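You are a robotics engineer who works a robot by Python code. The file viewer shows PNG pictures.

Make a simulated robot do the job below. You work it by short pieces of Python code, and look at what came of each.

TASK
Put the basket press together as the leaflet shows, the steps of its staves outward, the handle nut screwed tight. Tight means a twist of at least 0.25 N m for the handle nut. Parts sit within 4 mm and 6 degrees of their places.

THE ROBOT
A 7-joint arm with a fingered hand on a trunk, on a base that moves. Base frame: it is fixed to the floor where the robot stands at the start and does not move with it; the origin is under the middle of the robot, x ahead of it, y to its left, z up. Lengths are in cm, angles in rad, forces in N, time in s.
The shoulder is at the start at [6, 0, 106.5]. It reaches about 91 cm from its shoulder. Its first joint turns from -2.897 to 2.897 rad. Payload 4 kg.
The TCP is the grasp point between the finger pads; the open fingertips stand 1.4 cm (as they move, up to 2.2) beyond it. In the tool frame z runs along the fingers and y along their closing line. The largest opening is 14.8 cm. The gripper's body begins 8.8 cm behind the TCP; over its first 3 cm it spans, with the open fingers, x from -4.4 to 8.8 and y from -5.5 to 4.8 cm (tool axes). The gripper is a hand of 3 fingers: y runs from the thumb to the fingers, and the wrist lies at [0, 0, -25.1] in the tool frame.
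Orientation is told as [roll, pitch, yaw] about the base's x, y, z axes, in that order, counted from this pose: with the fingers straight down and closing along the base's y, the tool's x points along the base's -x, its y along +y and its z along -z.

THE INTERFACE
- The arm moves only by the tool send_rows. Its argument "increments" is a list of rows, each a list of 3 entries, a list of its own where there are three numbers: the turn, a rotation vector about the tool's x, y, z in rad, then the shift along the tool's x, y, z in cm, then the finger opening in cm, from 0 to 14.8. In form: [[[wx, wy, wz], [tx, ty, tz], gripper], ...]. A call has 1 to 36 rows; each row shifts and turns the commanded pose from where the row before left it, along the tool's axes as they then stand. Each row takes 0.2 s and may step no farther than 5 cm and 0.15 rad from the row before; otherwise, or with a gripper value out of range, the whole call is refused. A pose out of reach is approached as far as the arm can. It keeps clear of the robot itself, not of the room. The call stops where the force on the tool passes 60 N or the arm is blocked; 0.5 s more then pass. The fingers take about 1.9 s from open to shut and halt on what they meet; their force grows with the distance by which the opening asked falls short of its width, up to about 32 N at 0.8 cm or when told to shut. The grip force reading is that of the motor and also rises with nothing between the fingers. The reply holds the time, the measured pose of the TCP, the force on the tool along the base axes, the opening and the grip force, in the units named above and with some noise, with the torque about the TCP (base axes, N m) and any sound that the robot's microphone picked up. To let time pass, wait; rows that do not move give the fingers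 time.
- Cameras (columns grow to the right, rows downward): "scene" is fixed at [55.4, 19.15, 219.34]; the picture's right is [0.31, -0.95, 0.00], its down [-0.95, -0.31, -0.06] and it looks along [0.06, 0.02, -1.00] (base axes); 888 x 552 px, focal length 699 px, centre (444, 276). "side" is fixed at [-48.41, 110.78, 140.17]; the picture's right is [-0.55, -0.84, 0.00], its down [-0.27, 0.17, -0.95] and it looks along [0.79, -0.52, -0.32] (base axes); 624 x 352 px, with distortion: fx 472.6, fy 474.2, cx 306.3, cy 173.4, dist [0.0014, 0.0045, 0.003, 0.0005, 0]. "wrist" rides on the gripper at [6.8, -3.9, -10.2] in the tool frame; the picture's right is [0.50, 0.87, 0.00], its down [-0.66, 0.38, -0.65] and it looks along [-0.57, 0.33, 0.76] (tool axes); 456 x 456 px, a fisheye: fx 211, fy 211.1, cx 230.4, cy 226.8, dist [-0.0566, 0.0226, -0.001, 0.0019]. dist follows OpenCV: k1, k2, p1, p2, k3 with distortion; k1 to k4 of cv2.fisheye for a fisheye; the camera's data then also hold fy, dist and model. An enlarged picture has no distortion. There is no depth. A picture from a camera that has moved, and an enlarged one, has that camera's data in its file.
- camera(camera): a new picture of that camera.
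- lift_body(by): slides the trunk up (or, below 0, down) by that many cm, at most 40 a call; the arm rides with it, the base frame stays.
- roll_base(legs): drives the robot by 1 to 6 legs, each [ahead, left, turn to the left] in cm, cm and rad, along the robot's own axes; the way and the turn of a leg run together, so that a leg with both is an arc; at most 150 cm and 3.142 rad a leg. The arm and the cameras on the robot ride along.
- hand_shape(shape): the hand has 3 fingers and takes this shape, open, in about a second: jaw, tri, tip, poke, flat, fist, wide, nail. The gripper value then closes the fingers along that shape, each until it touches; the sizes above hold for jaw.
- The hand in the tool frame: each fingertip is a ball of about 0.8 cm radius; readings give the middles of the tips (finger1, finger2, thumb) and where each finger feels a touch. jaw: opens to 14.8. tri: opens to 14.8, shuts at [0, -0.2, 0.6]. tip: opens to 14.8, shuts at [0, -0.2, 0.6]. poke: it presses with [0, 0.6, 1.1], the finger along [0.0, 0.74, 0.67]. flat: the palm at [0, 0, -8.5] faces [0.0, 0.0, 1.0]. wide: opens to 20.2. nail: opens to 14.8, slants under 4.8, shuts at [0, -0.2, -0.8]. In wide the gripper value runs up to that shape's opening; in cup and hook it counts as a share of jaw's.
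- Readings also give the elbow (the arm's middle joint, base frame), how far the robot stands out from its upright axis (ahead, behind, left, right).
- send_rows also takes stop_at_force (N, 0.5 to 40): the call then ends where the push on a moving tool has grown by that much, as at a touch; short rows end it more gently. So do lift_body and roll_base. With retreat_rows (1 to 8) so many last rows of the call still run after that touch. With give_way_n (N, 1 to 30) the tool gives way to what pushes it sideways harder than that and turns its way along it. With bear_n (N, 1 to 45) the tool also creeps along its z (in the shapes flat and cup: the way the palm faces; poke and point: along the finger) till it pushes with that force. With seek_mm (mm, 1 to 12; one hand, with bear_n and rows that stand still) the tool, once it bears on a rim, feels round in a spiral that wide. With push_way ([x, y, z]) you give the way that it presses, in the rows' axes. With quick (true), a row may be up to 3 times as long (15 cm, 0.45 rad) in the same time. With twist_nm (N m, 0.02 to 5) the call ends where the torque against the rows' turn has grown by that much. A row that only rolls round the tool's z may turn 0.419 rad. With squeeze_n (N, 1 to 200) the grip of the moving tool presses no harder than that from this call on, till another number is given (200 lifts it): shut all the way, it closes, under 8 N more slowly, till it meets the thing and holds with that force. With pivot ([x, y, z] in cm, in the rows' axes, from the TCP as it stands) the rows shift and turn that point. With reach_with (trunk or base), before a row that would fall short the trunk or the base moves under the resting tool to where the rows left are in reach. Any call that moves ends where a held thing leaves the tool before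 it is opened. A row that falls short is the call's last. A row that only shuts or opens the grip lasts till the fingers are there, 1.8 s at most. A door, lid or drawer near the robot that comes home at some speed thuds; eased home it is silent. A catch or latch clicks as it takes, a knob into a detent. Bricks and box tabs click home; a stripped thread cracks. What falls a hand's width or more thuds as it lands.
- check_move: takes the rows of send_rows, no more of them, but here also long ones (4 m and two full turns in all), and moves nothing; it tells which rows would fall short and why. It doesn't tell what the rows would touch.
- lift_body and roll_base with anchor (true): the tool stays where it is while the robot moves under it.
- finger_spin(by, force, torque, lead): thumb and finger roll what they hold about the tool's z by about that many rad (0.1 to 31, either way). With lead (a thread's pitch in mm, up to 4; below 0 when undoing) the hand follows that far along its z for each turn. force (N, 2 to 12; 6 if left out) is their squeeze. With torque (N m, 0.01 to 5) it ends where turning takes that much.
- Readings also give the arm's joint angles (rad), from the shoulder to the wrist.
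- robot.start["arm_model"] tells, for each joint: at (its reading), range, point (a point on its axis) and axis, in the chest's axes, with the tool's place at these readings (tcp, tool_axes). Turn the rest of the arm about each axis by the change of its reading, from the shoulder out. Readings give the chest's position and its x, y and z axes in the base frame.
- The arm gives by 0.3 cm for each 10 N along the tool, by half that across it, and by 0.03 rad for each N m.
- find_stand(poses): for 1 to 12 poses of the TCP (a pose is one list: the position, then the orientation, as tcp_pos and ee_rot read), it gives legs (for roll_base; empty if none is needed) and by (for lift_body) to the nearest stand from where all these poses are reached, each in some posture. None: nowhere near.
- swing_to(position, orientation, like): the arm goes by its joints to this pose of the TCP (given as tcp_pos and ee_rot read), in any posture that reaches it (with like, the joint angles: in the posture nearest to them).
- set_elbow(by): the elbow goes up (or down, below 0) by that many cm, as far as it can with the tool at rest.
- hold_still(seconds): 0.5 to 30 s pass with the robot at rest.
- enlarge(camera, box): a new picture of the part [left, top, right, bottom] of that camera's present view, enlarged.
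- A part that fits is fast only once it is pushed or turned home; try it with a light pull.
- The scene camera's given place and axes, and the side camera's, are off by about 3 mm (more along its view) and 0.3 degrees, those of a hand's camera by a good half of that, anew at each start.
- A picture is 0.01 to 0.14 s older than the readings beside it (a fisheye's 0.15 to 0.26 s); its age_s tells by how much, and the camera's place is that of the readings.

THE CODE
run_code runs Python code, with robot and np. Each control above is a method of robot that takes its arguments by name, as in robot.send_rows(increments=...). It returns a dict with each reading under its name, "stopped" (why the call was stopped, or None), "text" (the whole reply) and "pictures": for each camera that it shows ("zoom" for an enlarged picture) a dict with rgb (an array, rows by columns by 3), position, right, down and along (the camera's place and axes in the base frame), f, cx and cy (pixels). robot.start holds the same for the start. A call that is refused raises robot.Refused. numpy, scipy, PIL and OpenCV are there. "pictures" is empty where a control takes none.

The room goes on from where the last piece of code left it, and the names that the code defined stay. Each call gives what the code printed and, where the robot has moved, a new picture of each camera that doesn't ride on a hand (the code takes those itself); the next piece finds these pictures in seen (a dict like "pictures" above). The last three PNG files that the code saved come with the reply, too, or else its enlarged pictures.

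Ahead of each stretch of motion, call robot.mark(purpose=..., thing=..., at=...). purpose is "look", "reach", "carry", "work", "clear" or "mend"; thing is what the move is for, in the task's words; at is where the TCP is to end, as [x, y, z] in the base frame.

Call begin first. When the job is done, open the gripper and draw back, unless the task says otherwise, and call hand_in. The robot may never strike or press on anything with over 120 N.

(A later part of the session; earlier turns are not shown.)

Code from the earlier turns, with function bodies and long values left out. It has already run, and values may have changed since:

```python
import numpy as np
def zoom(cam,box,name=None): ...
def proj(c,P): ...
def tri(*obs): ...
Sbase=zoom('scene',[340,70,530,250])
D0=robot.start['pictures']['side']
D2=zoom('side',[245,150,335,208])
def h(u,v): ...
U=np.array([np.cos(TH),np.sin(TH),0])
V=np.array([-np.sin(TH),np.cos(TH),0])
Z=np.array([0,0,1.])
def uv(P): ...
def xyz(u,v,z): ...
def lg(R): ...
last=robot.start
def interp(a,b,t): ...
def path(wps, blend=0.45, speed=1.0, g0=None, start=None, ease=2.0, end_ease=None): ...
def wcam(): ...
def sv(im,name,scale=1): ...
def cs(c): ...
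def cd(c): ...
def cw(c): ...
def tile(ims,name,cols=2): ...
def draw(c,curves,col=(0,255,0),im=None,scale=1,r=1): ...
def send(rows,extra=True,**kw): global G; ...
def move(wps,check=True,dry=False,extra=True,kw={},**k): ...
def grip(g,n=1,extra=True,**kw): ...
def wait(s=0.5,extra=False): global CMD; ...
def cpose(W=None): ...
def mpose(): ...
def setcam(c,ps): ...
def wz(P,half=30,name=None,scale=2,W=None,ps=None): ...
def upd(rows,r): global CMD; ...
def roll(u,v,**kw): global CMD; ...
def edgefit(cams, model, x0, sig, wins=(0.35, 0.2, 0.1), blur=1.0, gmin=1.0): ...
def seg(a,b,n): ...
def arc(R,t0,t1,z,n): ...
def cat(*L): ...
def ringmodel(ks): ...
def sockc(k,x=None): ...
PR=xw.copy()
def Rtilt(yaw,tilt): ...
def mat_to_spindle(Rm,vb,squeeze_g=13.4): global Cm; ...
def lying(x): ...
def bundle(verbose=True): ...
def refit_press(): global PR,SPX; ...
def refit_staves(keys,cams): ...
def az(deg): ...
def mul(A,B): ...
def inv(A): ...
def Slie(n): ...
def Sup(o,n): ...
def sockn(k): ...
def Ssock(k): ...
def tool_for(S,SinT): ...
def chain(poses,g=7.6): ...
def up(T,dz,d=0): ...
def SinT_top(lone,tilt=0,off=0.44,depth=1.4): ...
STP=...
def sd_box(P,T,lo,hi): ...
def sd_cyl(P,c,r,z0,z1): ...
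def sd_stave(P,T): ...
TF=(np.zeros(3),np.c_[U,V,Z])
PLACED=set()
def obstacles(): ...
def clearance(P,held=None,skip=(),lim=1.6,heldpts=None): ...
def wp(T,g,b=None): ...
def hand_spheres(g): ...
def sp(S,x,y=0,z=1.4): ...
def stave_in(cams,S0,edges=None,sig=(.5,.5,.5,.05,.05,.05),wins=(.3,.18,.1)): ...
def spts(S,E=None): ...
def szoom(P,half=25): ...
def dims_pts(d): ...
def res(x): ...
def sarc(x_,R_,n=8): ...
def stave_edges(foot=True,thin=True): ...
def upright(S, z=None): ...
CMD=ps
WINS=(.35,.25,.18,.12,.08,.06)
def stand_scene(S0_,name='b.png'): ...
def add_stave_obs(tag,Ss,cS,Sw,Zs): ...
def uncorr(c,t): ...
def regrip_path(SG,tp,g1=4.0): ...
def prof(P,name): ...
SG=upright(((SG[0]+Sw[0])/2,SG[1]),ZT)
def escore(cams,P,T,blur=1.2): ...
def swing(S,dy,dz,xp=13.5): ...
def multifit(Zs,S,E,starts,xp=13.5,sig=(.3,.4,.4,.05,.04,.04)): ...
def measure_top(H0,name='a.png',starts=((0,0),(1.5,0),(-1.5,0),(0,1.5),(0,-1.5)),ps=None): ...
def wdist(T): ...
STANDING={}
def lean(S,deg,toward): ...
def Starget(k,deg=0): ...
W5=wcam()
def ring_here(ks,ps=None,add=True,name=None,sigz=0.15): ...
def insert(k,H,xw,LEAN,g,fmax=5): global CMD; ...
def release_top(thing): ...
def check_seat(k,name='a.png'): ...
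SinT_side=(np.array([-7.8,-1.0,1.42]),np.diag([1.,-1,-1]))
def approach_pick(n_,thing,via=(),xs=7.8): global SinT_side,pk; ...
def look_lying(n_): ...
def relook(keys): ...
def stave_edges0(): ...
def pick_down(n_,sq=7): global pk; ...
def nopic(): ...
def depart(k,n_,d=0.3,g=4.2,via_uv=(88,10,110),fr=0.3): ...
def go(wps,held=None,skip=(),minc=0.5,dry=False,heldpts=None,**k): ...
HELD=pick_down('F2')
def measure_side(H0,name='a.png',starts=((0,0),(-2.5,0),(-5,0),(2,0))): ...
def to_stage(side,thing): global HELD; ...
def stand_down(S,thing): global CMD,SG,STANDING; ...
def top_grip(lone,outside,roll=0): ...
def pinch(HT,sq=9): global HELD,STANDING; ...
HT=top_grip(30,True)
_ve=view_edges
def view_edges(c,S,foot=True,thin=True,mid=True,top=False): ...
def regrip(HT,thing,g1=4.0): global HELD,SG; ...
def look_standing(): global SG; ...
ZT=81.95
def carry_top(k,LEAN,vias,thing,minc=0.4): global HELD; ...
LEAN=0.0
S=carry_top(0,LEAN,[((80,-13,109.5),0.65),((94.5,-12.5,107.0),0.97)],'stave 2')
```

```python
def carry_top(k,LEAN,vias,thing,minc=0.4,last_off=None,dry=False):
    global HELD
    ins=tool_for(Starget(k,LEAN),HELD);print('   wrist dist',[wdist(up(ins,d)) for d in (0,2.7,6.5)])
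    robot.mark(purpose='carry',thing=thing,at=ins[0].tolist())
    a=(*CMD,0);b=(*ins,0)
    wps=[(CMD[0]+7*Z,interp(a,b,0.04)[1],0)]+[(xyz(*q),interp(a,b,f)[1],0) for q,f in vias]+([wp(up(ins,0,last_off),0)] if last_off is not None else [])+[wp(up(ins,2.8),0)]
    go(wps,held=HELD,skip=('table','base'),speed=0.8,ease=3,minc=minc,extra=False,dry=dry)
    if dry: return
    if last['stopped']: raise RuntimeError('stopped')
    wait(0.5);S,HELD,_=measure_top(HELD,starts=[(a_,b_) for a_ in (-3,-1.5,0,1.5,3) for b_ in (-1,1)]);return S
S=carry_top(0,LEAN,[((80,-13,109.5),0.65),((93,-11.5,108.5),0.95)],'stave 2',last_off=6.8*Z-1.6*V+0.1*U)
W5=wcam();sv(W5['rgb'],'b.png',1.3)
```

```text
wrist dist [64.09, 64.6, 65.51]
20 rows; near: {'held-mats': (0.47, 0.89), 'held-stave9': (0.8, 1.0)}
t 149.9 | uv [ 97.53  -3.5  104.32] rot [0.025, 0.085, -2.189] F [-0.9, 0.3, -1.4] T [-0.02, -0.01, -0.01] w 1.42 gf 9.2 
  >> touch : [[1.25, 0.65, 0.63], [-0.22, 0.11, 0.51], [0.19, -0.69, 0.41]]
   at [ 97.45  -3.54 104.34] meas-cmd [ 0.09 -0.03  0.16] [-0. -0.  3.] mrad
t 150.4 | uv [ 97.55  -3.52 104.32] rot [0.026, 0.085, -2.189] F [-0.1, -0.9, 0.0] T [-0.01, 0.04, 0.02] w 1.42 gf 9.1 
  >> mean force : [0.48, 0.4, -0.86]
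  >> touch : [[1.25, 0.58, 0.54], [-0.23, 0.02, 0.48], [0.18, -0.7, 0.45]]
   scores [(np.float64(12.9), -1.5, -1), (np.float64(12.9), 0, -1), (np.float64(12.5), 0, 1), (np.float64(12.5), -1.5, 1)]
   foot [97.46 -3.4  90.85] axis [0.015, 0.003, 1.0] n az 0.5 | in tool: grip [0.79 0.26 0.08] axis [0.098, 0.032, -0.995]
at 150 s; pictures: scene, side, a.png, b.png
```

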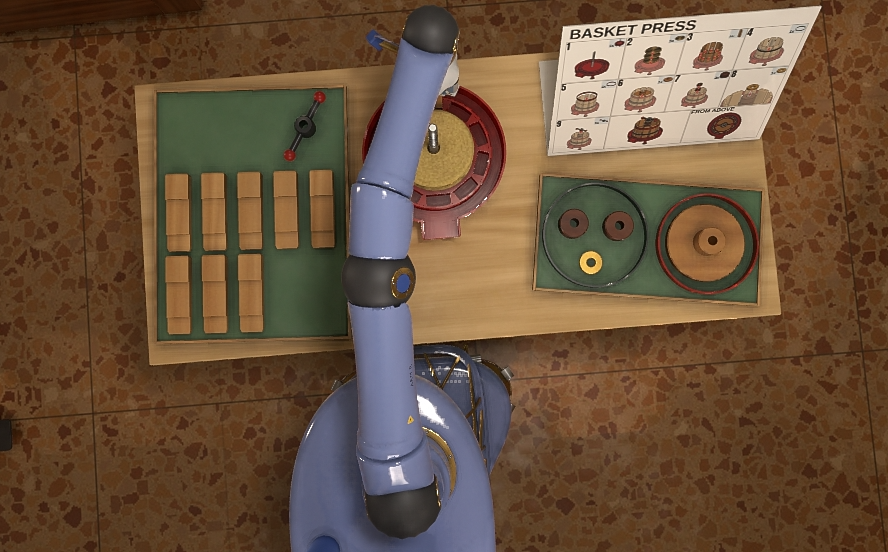

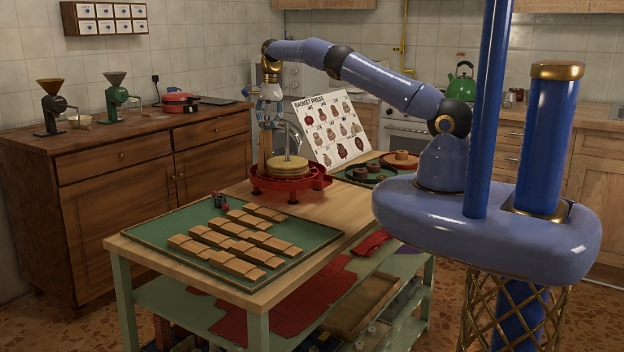

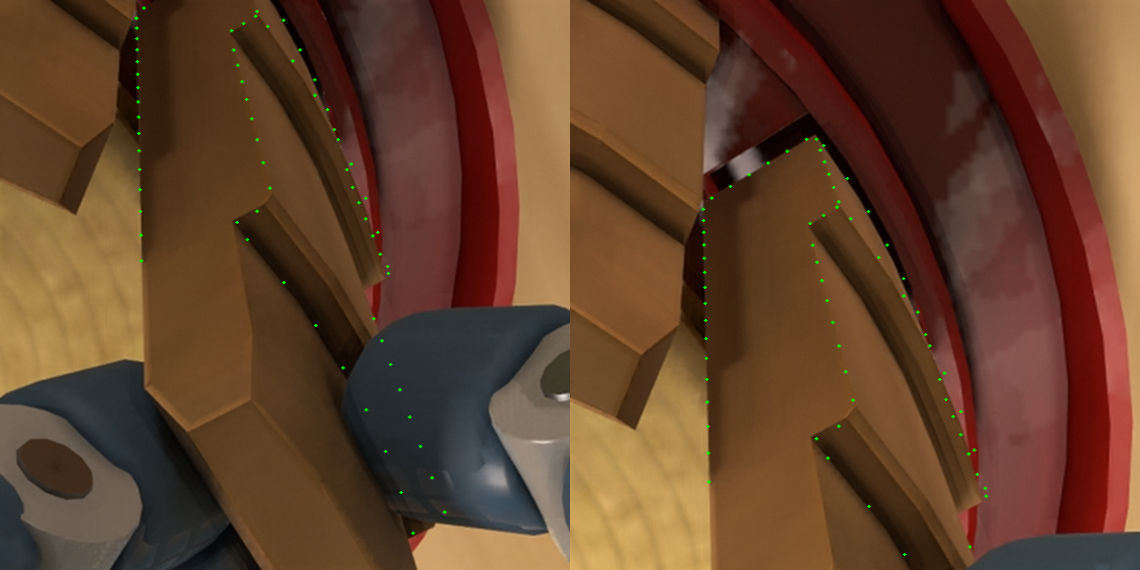

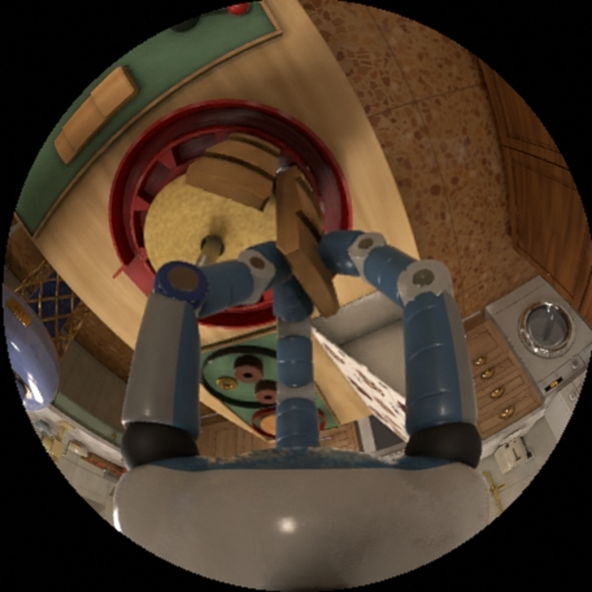

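```python
def measure_top(H0,name='a.png',starts=((0,0),(1.5,0),(-1.5,0),(0,1.5),(0,-1.5)),ps=None,sx=0.07):
    ps=ps or mpose();W5=wcam();S=mul(ps,H0)
    Zs=[cw(wz(sp(S,9.5,0,.6),42,W=W5,ps=ps)),cw(wz(sp(S,2.0,0,1),34,W=W5,ps=ps))];E=view_edges(Zs[0],S,thin=False)
    S1=multifit(Zs,S,E,starts,sig=(sx/3,.4,.4,.05,.04,.04));H=mul(inv(ps),S1)
    print('   foot',uv(S1[0]),'axis',uv(S1[1][:,0]).round(3).tolist(),'n az',np.degrees(np.arctan2(*uv(S1[1][:,2])[1::-1])).round(1),'| in tool: grip',(H[0]+H[1]@[13.5,0,.6]),'axis',H[1][:,0].round(3).tolist())
    if name: tile([draw(z_,[spts(S1,E)]) for z_ in Zs],name)
    return S1,H,Zs
H0=(HELD[0]+HELD[1][:,0]*(-0.33),HELD[1])
S,HELD,_=measure_top(H0)
def insert(k,H,xw,LEAN,g,fmax=4):
    global CMD
    d=sockc(k,xw)-sockc(k);d[2]=0
    St=Starget(k,LEAN);St=(St[0]+d,St[1]);ins=tool_for(St,H);CMD=mpose()
    foot=mul(CMD,H);print('   foot error (radial,tangential)',((sp(foot,.9,0,1.1)-sp(St,.9,0,1.1))@sockn(k)).round(2),((sp(foot,.9,0,1.1)-sp(St,.9,0,1.1))@np.cross(sockn(k),Z)).round(2))
    move([wp(up(ins,2.2),g),wp(up(ins,1.4),g),wp(up(ins,-0.6),g)],speed=0.22,kw=dict(stop_at_force=fmax),extra=False)
    foot=mul(mpose(),H);fz=sp(foot,0,0,1.1)[2];print('   foot z',fz.round(2),'socket floor',(PR[2]-1.8).round(2))
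    return fz<PR[2]-1.8+0.35
ok=insert(0,HELD,PR,LEAN,0)
if ok:
    release_top('stave 2');PLACED.add(0);check_seat(0,'b.png')
```

```text
scores [(np.float64(12.8), 0, 0), (np.float64(12.8), 0, -1.5), (np.float64(12.8), 1.5, 0), (np.float64(12.5), 0, 1.5)]
   foot [97.44 -3.44 90.52] axis [0.012, -0.001, 1.0] n az 0.1 | in tool: grip [0.65 0.29 0.4 ] axis [0.093, 0.033, -0.995]
   foot error (radial,tangential) -0.03 0.08
t 152.6 | uv [ 97.18  -3.46 101.17] rot [0.034, 0.094, -2.18] F [0.0, 0.1, 0.1] T [-0.04, 0.0, -0.03] w 1.39 gf 8.9 | STOP: stopped in row 6: the force on the tool changed by as much as was asked; the commanded pose now lies on the row's line, as far along as the tool got
  >> touch : [[1.25, 0.46, 0.52], [-0.1, 0.06, 0.49], [0.16, -0.7, 0.42]]
   foot z 87.39 socket floor 87.57
t 154.5 | uv [ 97.18  -3.47 101.21] rot [0.034, 0.094, -2.18] F [0.1, 0.0, -0.3] T [0.0, -0.04, 0.01] w 3.8 gf 0.0 
  >> mean force : [0.22, -0.03, -0.21]
   at [ 97.22  -3.44 101.26] meas-cmd [-0.01 -0.01  0.04] [ 0.  0. -0.] mrad
   scores [(np.float64(11.9), 0, -2), (np.float64(11.7), 0, 2), (np.float64(11.6), 0, 0), (np.float64(11.4), 2, 0)]
   seat 0 foot (up,tang,rad) [0.03 0.02 0.15] turn deg [ 0.9   0.57 -0.04]
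at 155 s; pictures: scene, side, a.png, b.png
```

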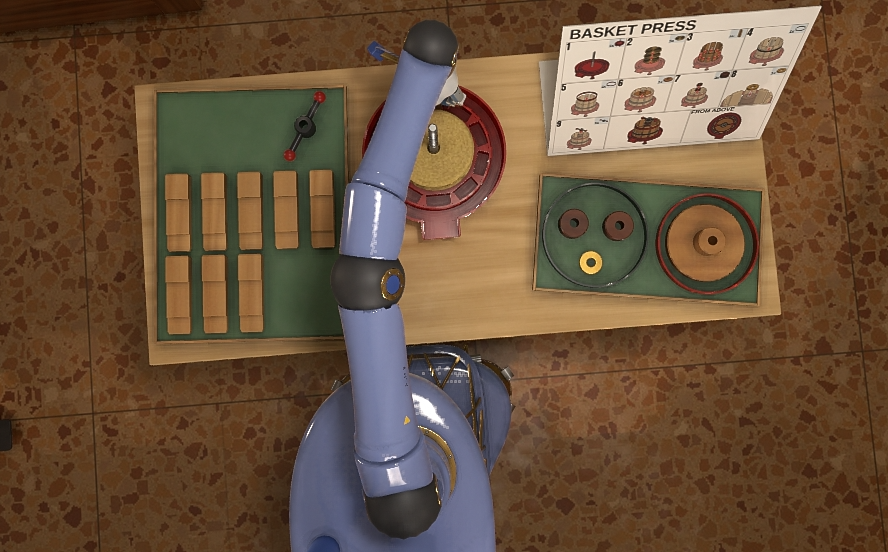

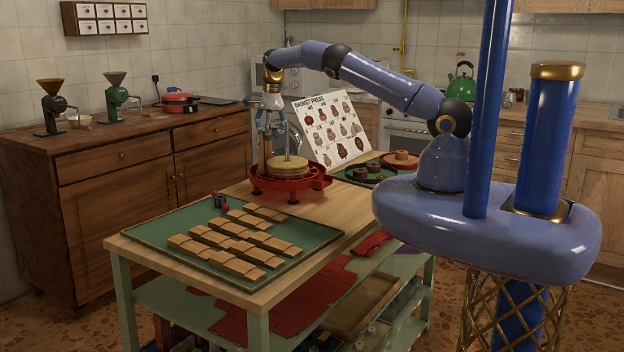

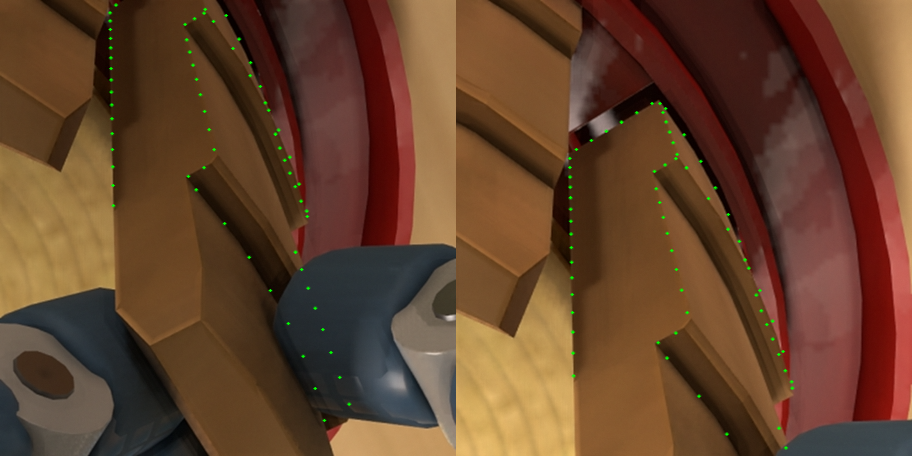

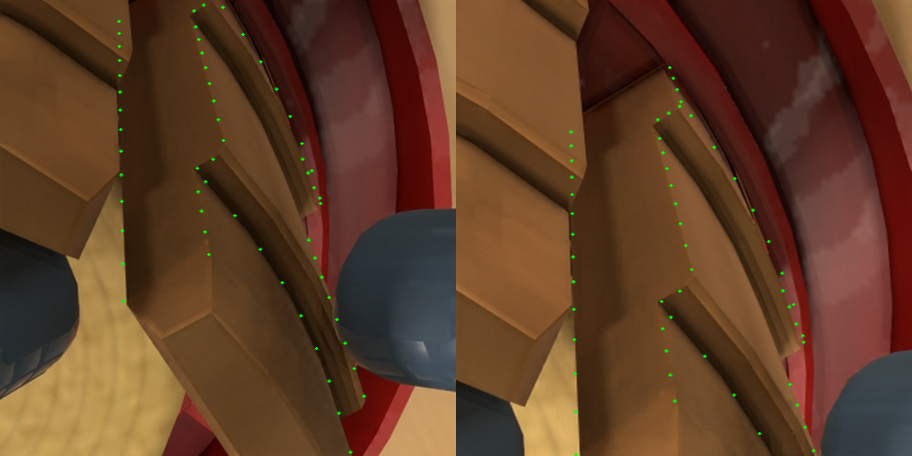

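```python
relook(['F3'])
approach_pick('F3','stave 3',via=[wp(up(CMD,1.5),3.8,0.5),wp(up(CMD,6.5,-0.4*U),3.8,0.35),(xyz(90,7,110.5),interp((*CMD,0),(*tool_for(Slie('F3'),SinT_side),0),0.3)[1],5.5)])
HELD=pick_down('F3')
S=to_stage('B','stave 3')
```

```text
F3 moved [-0. -0. -0.] 0.0 0.008 44 used
25 rows; near: {'hand-stave0': (0.41, 0.04), 'hand-stave9': (0.53, 0.01), 'hand-F3': (1.42, 1.0)}
t 160.0 | uv [65.69 34.95 87.48] rot [0.005, -0.001, 0.339] F [-0.4, 0.0, 0.5] T [-0.01, 0.02, 0.01] w 6.87 gf 0.1 
   at [65.63 34.96 87.46] meas-cmd [-0.13 -0.01 -0.03] [ 6. -1. -2.] mrad
t 160.5 | uv [65.68 34.97 87.5 ] rot [0.008, 0.0, 0.34] F [0.3, 0.5, -0.2] T [-0.02, 0.01, 0.0] w 6.87 gf 0.0 
  >> mean force : [-0.15, -0.19, -0.01]
   stave fit: shift [-0.09  0.08 -0.  ] turn deg [-0. -0.  0.] res 0.017 50
t 162.7 | uv [65.69 35.1  84.38] rot [0.008, 0.001, 0.34] F [-0.7, -1.2, 1.9] T [0.0, 0.07, 0.0] w 6.98 gf 0.0 | STOP: stopped in row 5: the force on the tool changed by as much as was asked; the commanded pose now lies on the row's line, as far along as the tool got
  >> touch : [[3.91, 2.16, 1.46], None, None]
t 164.1 | uv [65.73 34.99 84.29] rot [0.008, 0.0, 0.34] F [-0.2, -0.1, 0.3] T [0.0, 0.01, 0.02] w 5.61 gf 6.9 
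  tips [[2.68, 1.72, 0.49], [-2.67, 1.79, 0.62], [0.06, -3.74, 0.59]] q [-0.883, 0.799, -0.18, 1.873, 0.286, 0.49, -1.018] chest [ 26.73   4.91 115.42] head -0.2
  >> mean force : [0.01, 0.04, 0.7]
  >> touch : [[2.68, 1.12, 0.49], [-2.63, 1.2, 0.49], [-0.04, -3.26, 0.59]]
   at [65.77 35.05 84.28] meas-cmd [ 0.02 -0.02 -0.06] [ 0. -1.  1.] mrad
21 rows; near: {'hand-table': (1.2, 0.01), 'held-table': (1.16, 0.01), 'held-B3': (0.98, 0.05), 'hand-F4': (0.43, 0.01)}
t 168.7 | uv [64.8   4.64 91.9 ] rot [0.277, 1.563, -0.907] F [-0.5, -0.6, -1.1] T [-0.01, -0.02, 0.01] w 5.59 gf 6.7 
  >> touch : [[2.72, 1.05, 0.53], [-2.77, 0.98, 0.44], [0.0, -3.28, 0.6]]
   at [64.8   4.62 91.8 ] meas-cmd [0.18 0.03 0.15] [-7. -4.  2.] mrad
t 169.2 | uv [64.81  4.65 91.92] rot [0.293, 1.561, -0.889] F [0.3, -0.6, -0.9] T [0.03, 0.0, -0.02] w 5.59 gf 7.0 
  >> mean force : [0.32, -0.31, -1.07]
  >> touch : [[2.69, 1.08, 0.46], [-2.79, 0.95, 0.52], [0.01, -3.29, 0.6]]
   scores [(np.float64(14.7), 2, 0), (np.float64(14.7), 0, 0), (np.float64(14.7), -2.5, 0), (np.float64(10.7), -5, 0)]
   in hand [-7.85 -1.17  1.54] [ 0.26 -0.45 -0.6 ] foot [63.67  6.1  83.95] axis [0.008, 0.002, 1.0] n az -90.0
at 169 s; pictures: scene, side, a.png
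```

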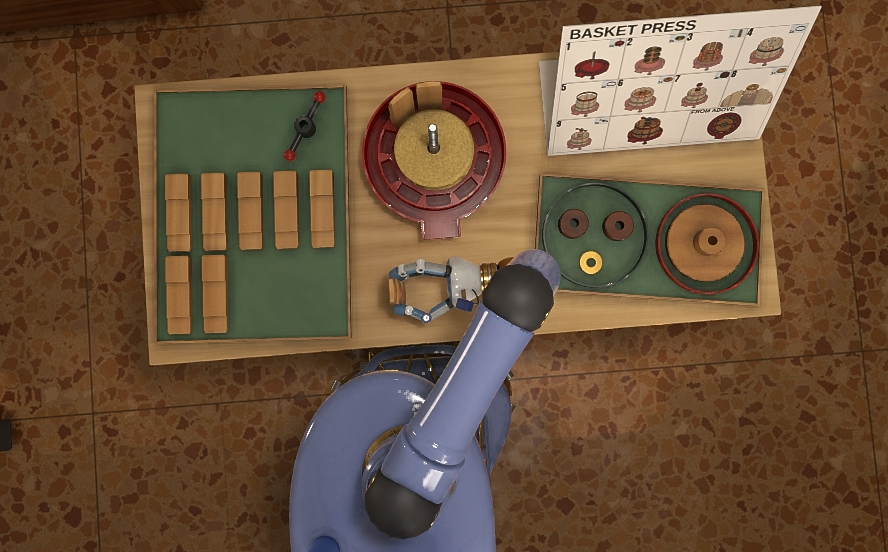

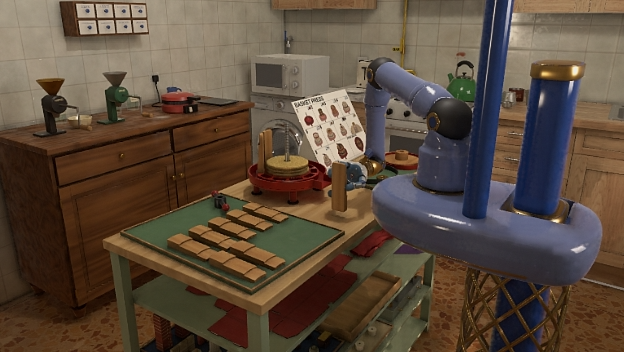

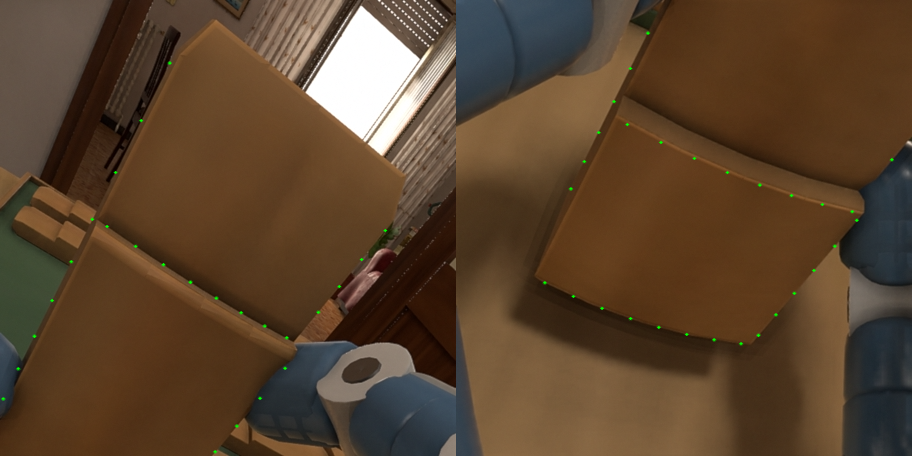

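```python
stand_down(S,'stave 3')
HT=SinT_top(-90,3.3,0.6,1.2)
regrip(HT,'stave 3')
S=pinch(HT)
carry_top(1,0,[((76,-10,109.5),0.55),((91,-14,108.5),0.95)],'stave 3',last_off=6.6*Z+1.2*np.cross(sockn(1),Z)+0.1*sockn(1),dry=True)
```

```text
t 171.0 | uv [64.84  4.45 89.75] rot [0.259, 1.561, -0.925] F [0.1, 0.1, -1.3] T [0.0, -0.04, -0.03] w 5.61 gf 7.5 | STOP: stopped in row 5: the force on the tool changed by as much as was asked; the commanded pose now lies on the row's line, as far along as the tool got
  >> touch : [[2.75, 1.12, 0.52], [-2.72, 1.04, 0.55], [0.01, -3.4, 0.57]]
   foot z 81.89
t 173.4 | uv [64.9   4.49 89.82] rot [0.275, 1.56, -0.907] F [-0.1, 0.3, 0.2] T [0.0, 0.0, -0.01] w 8.37 gf 0.0 
  >> mean force : [0.17, -0.05, -0.28]
   at [64.88  4.45 89.74] meas-cmd [-0.01  0.05 -0.02] [ 0. -1.  1.] mrad
   scores [(np.float64(14.7), -2, 0), (np.float64(14.2), 0, 0), (np.float64(14.2), 2, 0)]
   in hand [-7.81 -1.2   1.6 ] [-0.15 -0.82 -0.14] foot [63.71  5.98 81.91] axis [-0.001, -0.005, 1.0] n az -90.4
   gap 1.5
19 rows; near: {'hand-table': (1.01, 0.01), 'hand-standing': (0.64, 0.01), 'hand-spout': (1.46, 0.25)}
t 177.6 | uv [63.44  6.34 99.44] rot [-0.048, 0.001, 0.384] F [0.2, -0.2, 0.5] T [-0.01, -0.02, 0.03] w 3.86 gf 0.1 
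   at [63.45  6.36 99.48] meas-cmd [-0.26  0.35  0.13] [10. -1.  0.] mrad
t 178.1 | uv [63.44  6.31 99.44] rot [-0.046, 0.001, 0.384] F [0.2, 0.2, -1.0] T [0.0, 0.01, 0.06] w 3.88 gf 0.0 
  >> mean force : [0.04, -0.27, -0.02]
   stave fit: shift [ 0.02  0.15 -0.17] turn deg [-0.63  0.    0.  ] res 0.006 164
t 179.4 | uv [63.64  5.93 95.76] rot [-0.059, -0.006, 0.378] F [-0.4, -0.4, 0.3] T [-0.02, -0.02, -0.01] w 3.31 gf 0.0 
   at [63.62  5.94 95.76] meas-cmd [-0.02 -0.15  0.01] [-1. -5.  4.] mrad
t 180.9 | uv [63.64  5.94 95.71] rot [-0.058, -0.006, 0.377] F [-0.1, -0.4, 1.0] T [-0.03, 0.0, 0.01] w 1.52 gf 8.6 
  tips [[0.92, 0.82, 0.4], [-0.69, 0.72, 0.49], [0.05, -1.64, 0.7]] q [-0.201, 0.248, -0.122, 2.382, -0.056, 0.513, -1.429] chest [ 26.69   4.87 115.4 ] head -0.2
  >> mean force : [-0.06, 0.1, 0.07]
  >> touch : [[0.82, 0.24, 0.4], [-0.71, 0.26, 0.49], [0.01, -1.18, 0.56]]
   at [63.63  5.97 95.7 ] meas-cmd [ 0.   -0.04 -0.05] [ 1. -5.  1.] mrad
t 181.4 | uv [63.65  5.93 95.71] rot [-0.058, -0.006, 0.377] F [0.1, 0.4, -0.1] T [0.0, -0.02, -0.01] w 1.49 gf 8.9 
  >> mean force : [-0.05, -0.26, 0.15]
  >> touch : [[0.55, 0.31, 0.38], [-0.4, 0.32, 0.45], [0.02, -1.15, 0.63]]
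   scores [(np.float64(11.9), -3, 1), (np.float64(11.8), -1.5, 1), (np.float64(11.8), -3, -1), (np.float64(11.8), -1.5, -1)]
   foot [63.68  6.61 81.93] axis [-0.004, -0.036, 0.999] n az -90.3 | in tool: grip [ 0.   -0.42  0.32] axis [-0.005, -0.092, -0.996]
   wrist dist [63.55, 64.07, 64.99]
17 rows; near: {'held-mats': (0.67, 1.0), 'held-stave0': (0.8, 1.0), 'hand-stave0': (1.41, 1.0)}
ok 17 rows
at 181 s; pictures: scene, side, a.png
```

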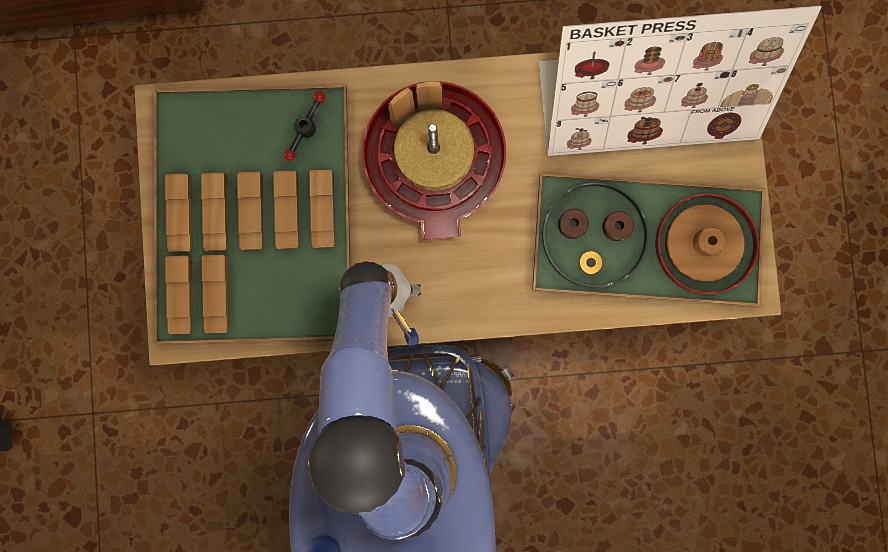

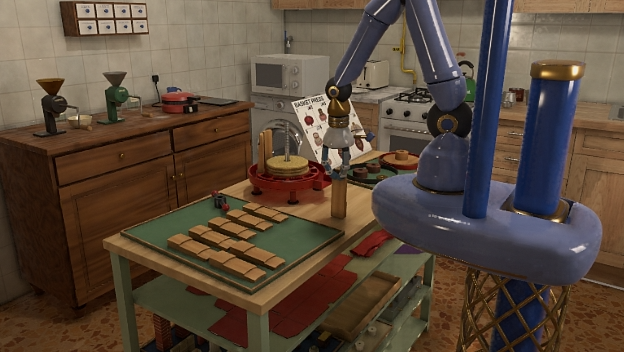

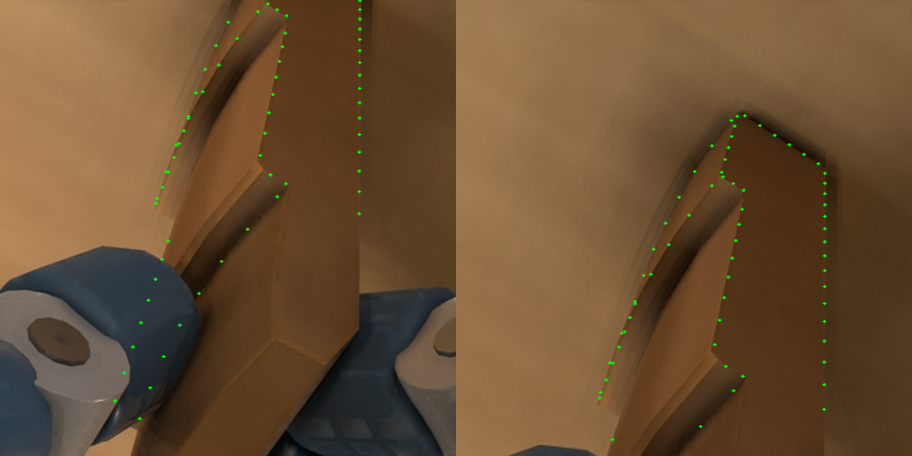

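```python
S=carry_top(1,0,[((76,-10,109.5),0.55),((91,-14,108.5),0.95)],'stave 3',last_off=6.6*Z+1.2*np.cross(sockn(1),Z)+0.1*sockn(1))
xw=ring_here([2,3])
if np.linalg.norm((xw-PR)[:2])>0.25: xw=PR
ok=insert(1,HELD,xw,0,0)
if ok:
    release_top('stave 3');PLACED.add(1);check_seat(1,'b.png')
```

```text
wrist dist [63.55, 64.07, 64.99]
17 rows; near: {'held-mats': (0.67, 1.0), 'held-stave0': (0.8, 1.0), 'hand-stave0': (1.41, 1.0)}
t 185.2 | uv [ 96.07  -8.14 104.36] rot [-0.089, -0.002, 1.332] F [0.2, -0.1, -1.1] T [0.01, -0.02, 0.0] w 1.49 gf 8.9 
  >> touch : [[0.65, 0.27, 0.4], [-0.57, 0.18, 0.52], [-0.07, -1.28, 0.64]]
   at [ 96.08  -8.17 104.38] meas-cmd [-0.04  0.05  0.22] [-0.  4. -2.] mrad
t 185.7 | uv [ 96.21  -8.36 104.12] rot [-0.089, -0.002, 1.332] F [-0.4, -0.4, -0.3] T [0.0, 0.02, 0.0] w 1.47 gf 9.3 
  >> mean force : [-0.83, -0.34, -0.63]
  >> touch : [[0.56, 0.22, 0.36], [-0.52, 0.23, 0.49], [-0.04, -1.2, 0.61]]
   scores [(np.float64(13.2), 0, 1), (np.float64(13.2), 0, -1), (np.float64(13.1), 1.5, -1), (np.float64(13.1), 1.5, 1)]
   foot [95.75 -9.01 90.46] axis [0.058, 0.083, 0.995] n az -35.7 | in tool: grip [-0.56 -0.61  0.38] axis [-0.103, -0.087, -0.991]
   ring [89.26 -3.49 89.26] 23.22 0.024 123 vs [89.41 -3.46 89.37]
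   foot error (radial,tangential) 0.42 0.68
t 188.0 | uv [ 95.52  -8.65 101.82] rot [-0.086, -0.107, 1.332] F [0.9, 0.2, -0.3] T [-0.02, 0.02, 0.01] w 1.54 gf 9.2 | STOP: stopped in row 7: the force on the tool changed by as much as was asked; the commanded pose now lies on the row's line, as far along as the tool got
  >> touch : [[0.73, 0.08, 0.43], [-0.55, 0.08, 0.66], [-0.06, -1.25, 0.55]]
   foot z 88.11 socket floor 87.57
at 188 s; pictures: scene, side, a.png
```

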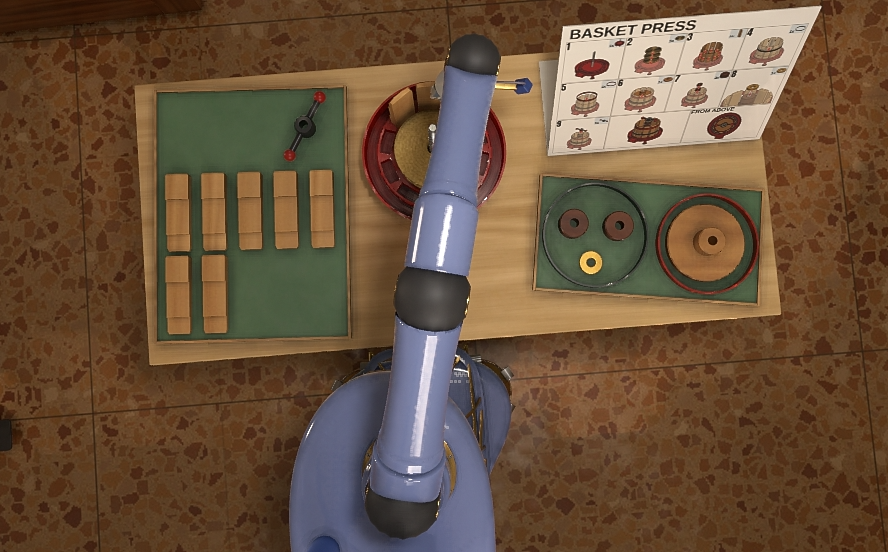

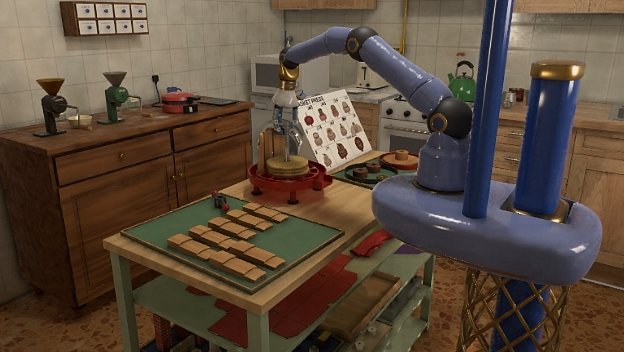

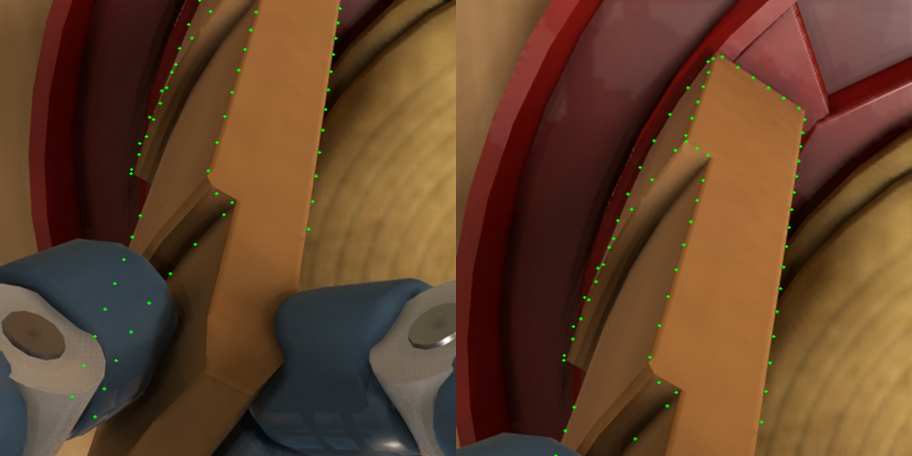

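```python
wait(0.5)
S,H,Zs=measure_top(HELD,starts=[(a_,b_) for a_ in (-2,0,2) for b_ in (-4,-2,0,2,4)],sx=0.2)
D=mul(inv(Ssock(1)),S);print(D[0],np.degrees(lg(D[1])))
W5=wcam();sv(W5['rgb'],'b.png',1.5)
q=proj(cd(D0),sp(S,9))[0];Dh=zoom('side',[q[0]-45,q[1]-36,q[0]+45,q[1]+30]);sv(draw(cd(Dh),[STP@S[1].T+S[0]],scale=1.5),'c.png')
```

```text
t 188.5 | uv [ 95.54  -8.65 101.83] rot [-0.086, -0.107, 1.332] F [-0.4, 0.2, -0.5] T [0.01, 0.02, 0.06] w 1.54 gf 8.7 
  >> mean force : [0.04, 0.17, -0.41]
  >> touch : [[0.73, 0.12, 0.54], [-0.57, 0.1, 0.49], [-0.07, -1.28, 0.59]]
   scores [(np.float64(13.6), 0, 2), (np.float64(13.5), 0, 0), (np.float64(13.0), 0, 4), (np.float64(13.0), -2, 0)]
   foot [96.   -8.02 88.13] axis [-0.005, -0.017, 1.0] n az -37.3 | in tool: grip [-0.54 -0.64  0.38] axis [-0.09, -0.092, -0.992]
[ 0.56 -0.09 -0.06] [-1.93 -0.35  0.96]
at 189 s; pictures: scene, side, a.png, b.png, c.png
```

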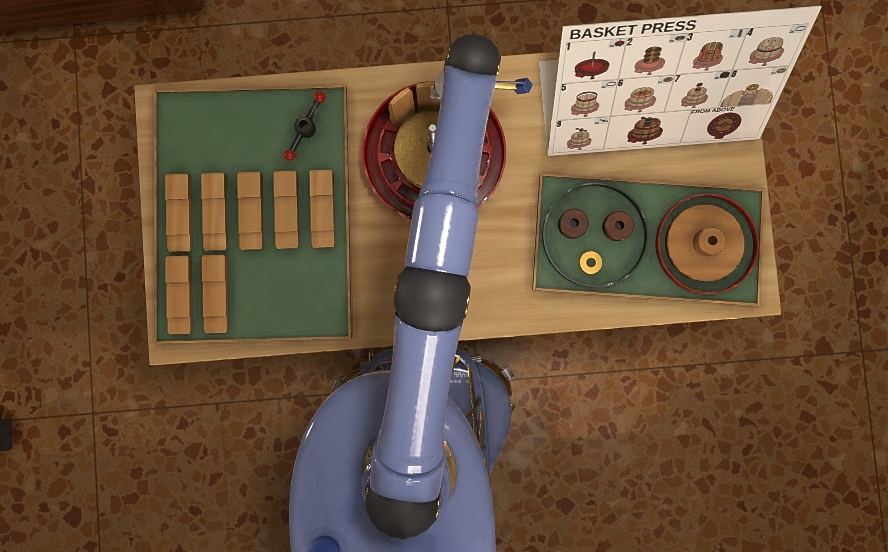

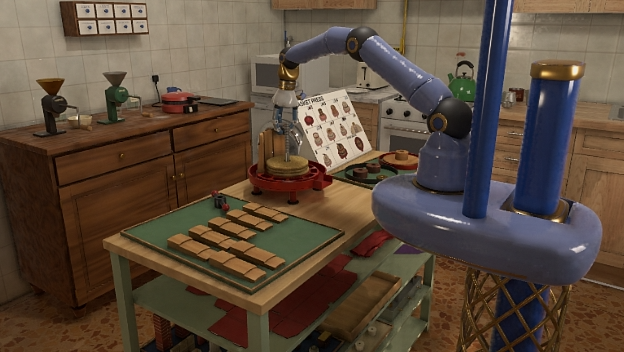

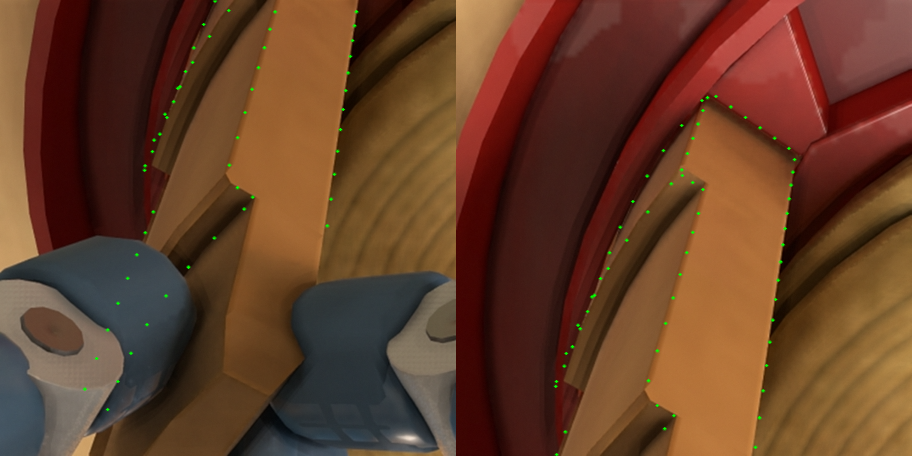

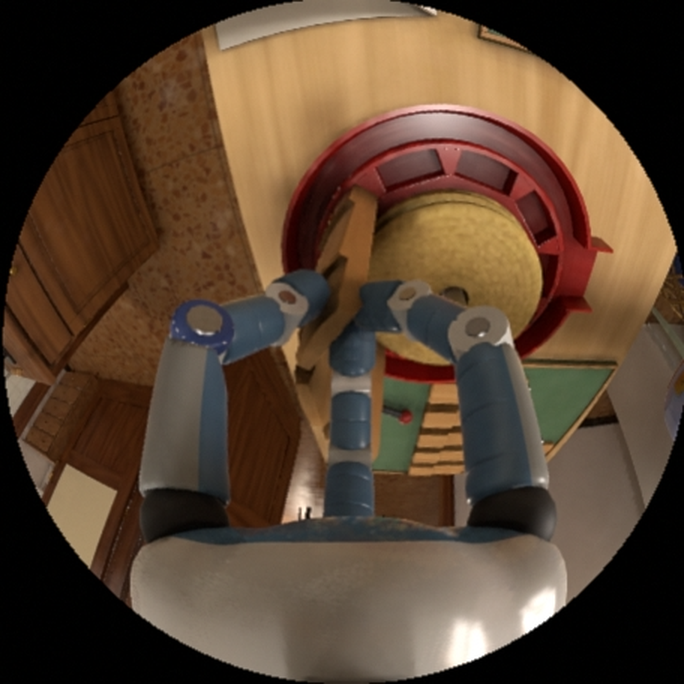

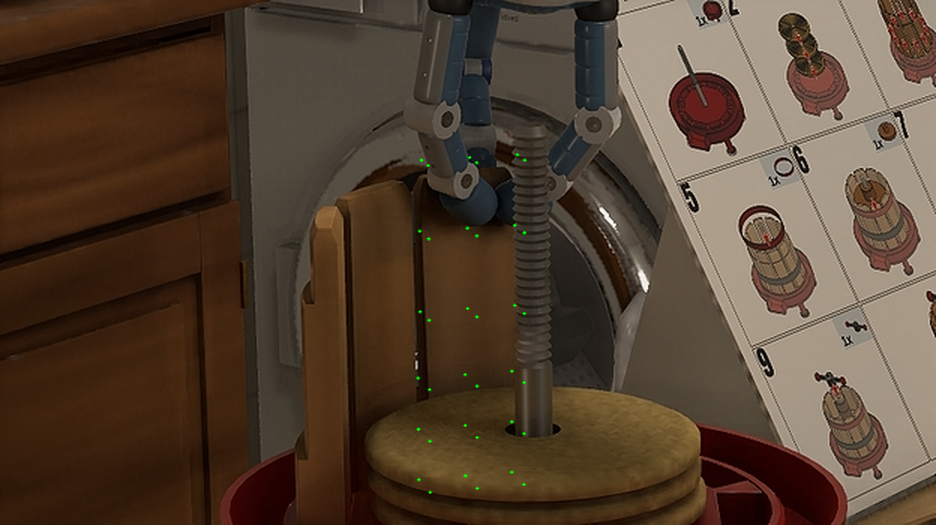

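```python
release_top('stave 3');PLACED.add(1);check_seat(1,'b.png')
Dh=zoom('side',[q[0]-35,q[1]-30,q[0]+25,q[1]+8]);sv(draw(cd(Dh),[np.array([sp(Ssock(k),15,y,0.2) for k in (0,1,9) for y in (-1.9,1.9)])],scale=1.5,r=2),'c.png')
```

```text
t 190.3 | uv [ 95.55  -8.65 101.81] rot [-0.086, -0.107, 1.332] F [0.0, 0.1, -0.6] T [-0.01, -0.03, 0.0] w 3.66 gf 0.0 
  >> mean force : [-0.17, -0.11, 0.16]
   at [ 95.55  -8.69 101.87] meas-cmd [ 0.03  0.   -0.01] [ 0. -0. -0.] mrad
   scores [(np.float64(14.3), 0, -2), (np.float64(14.2), 2, 0), (np.float64(14.0), 0, 0), (np.float64(13.9), 0, 2)]
   seat 1 foot (up,tang,rad) [-0.27  0.16  0.01] turn deg [-1.13  0.39 -0.68]
at 190 s; pictures: scene, side, b.png, c.png
```

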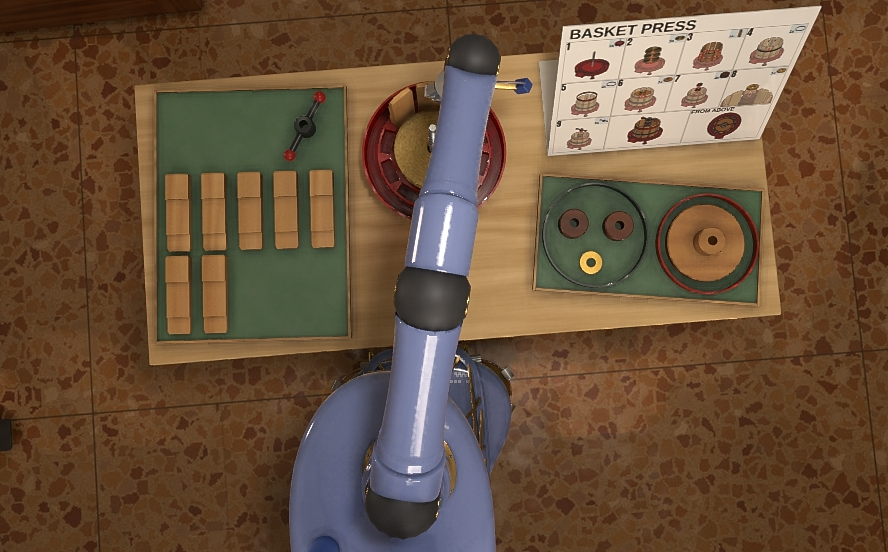

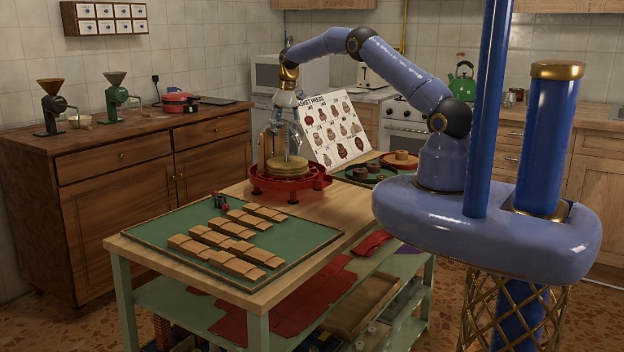

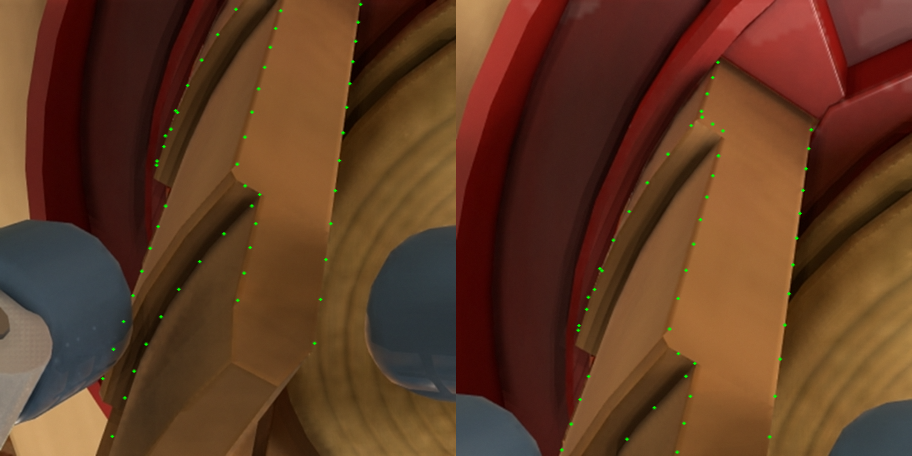

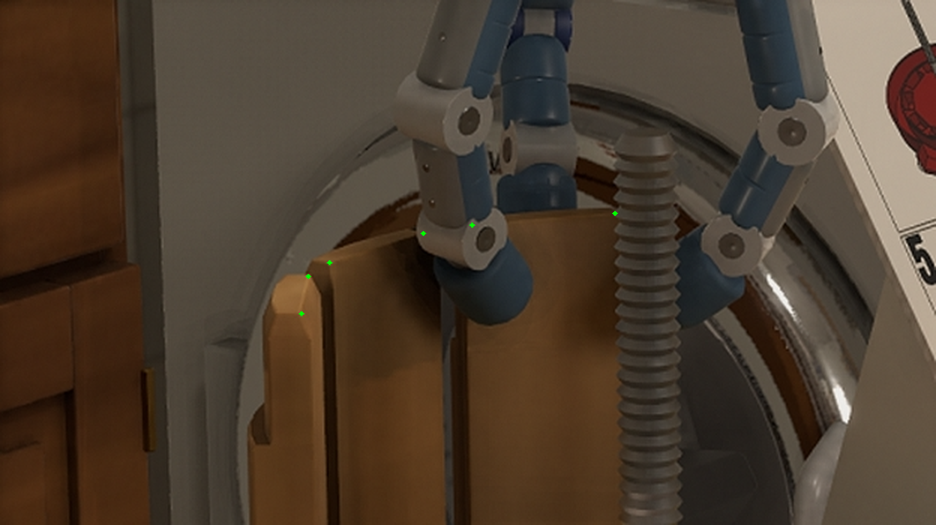

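```python
r1=tri((cs(Sbase),401,461),(cd(D2),*h(908,351)));print(uv(r1[0]),r1[1],np.hypot(*(r1[0]-PR[:3])[:2]))
r2=tri((cs(Sbase),404,519),(cd(D2),*h(1009,378)));print(uv(r2[0]),r2[1])
r3=tri((cs(Sbase),522,510),(cd(D2),*h(1140,309)));print(uv(r3[0]),r3[1])
ZR=r1[0][2]
def sd_ring(P,c,r0,r1,z0,z1):
    rr=np.hypot(P[:,0]-c[0],P[:,1]-c[1]);d=np.c_[np.abs(rr-(r0+r1)/2)-(r1-r0)/2,np.abs(P[:,2]-(z0+z1)/2)-(z1-z0)/2]
    return np.linalg.norm(np.maximum(d,0),axis=1)+np.minimum(d.max(1),0)
_ob=obstacles
def obstacles():
    O=_ob();O['base']=lambda P:sd_cyl(P,PR,10.75,82,PR[2]);O['pan']=lambda P:np.minimum(sd_ring(P,PR,12.75,13.35,86,ZR),sd_cyl(P,PR,13.35,82,87.6))
    O['spout']=lambda P:sd_box(P,TF,[r2[0]@U-.1,r3[0]@V-.1,86.5],[77.5,r2[0]@V+.1,r2[0][2]]);return O
for xs in (7.8,8.3,8.8,9.3):
    Hs=(np.array([-xs,-1.05,1.5]),np.diag([1.,-1,-1]))
    for k in (3,5,7):
        T=tool_for(Ssock(k),Hs);print(xs,k,[{b:v[0] for (a,b),v in clearance([(*T,g_),(*T,g_)],lim=2).items()} for g_ in (5.6,8)])
nopic()
```

```text
[76.59 -0.11 89.99] [0.12, 0.12] 13.250291487139426
[73.16  0.03 89.93] [0.01, 0.01]
[73.27 -7.08 89.83] [0.11, 0.11]
7.8 3 [{'base': 0.67, 'mats': 1.28, 'pan': -0.67}, {'base': 0.03, 'mats': 1.48, 'pan': -1.21}]
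7.8 5 [{'base': 0.67, 'spout': -0.52, 'mats': 1.28, 'pan': -0.67}, {'base': 0.03, 'spout': -0.47, 'mats': 1.48, 'pan': -1.21}]
7.8 7 [{'base': 0.67, 'mats': 1.28, 'pan': -0.67}, {'base': 0.03, 'mats': 1.48, 'pan': -1.21}]
8.3 3 [{'base': 1.15, 'mats': 1.28, 'pan': -0.17}, {'base': 0.43, 'mats': 1.48, 'pan': -0.71}]
8.3 5 [{'base': 1.15, 'spout': -0.36, 'mats': 1.28, 'pan': -0.17}, {'base': 0.43, 'spout': -0.33, 'mats': 1.48, 'pan': -0.71}]
8.3 7 [{'base': 1.15, 'mats': 1.28, 'pan': -0.17}, {'base': 0.43, 'mats': 1.48, 'pan': -0.71}]
8.8 3 [{'base': 1.63, 'mats': 1.28, 'pan': 0.29}, {'base': 0.88, 'mats': 1.48, 'pan': -0.21}]
8.8 5 [{'base': 1.63, 'spout': -0.01, 'mats': 1.28, 'pan': 0.29}, {'base': 0.88, 'spout': -0.1, 'mats': 1.48, 'pan': -0.21}]
8.8 7 [{'base': 1.63, 'mats': 1.28, 'pan': 0.29}, {'base': 0.88, 'mats': 1.48, 'pan': -0.21}]
9.3 3 [{'mats': 1.36, 'pan': 0.64}, {'base': 1.34, 'mats': 1.48, 'pan': 0.29}]
9.3 5 [{'spout': 0.43, 'mats': 1.36, 'pan': 0.64}, {'base': 1.34, 'spout': 0.28, 'mats': 1.48, 'pan': 0.29}]
9.3 7 [{'mats': 1.36, 'pan': 0.64}, {'base': 1.34, 'mats': 1.48, 'pan': 0.29}]
at 190 s; pictures: none.png
```

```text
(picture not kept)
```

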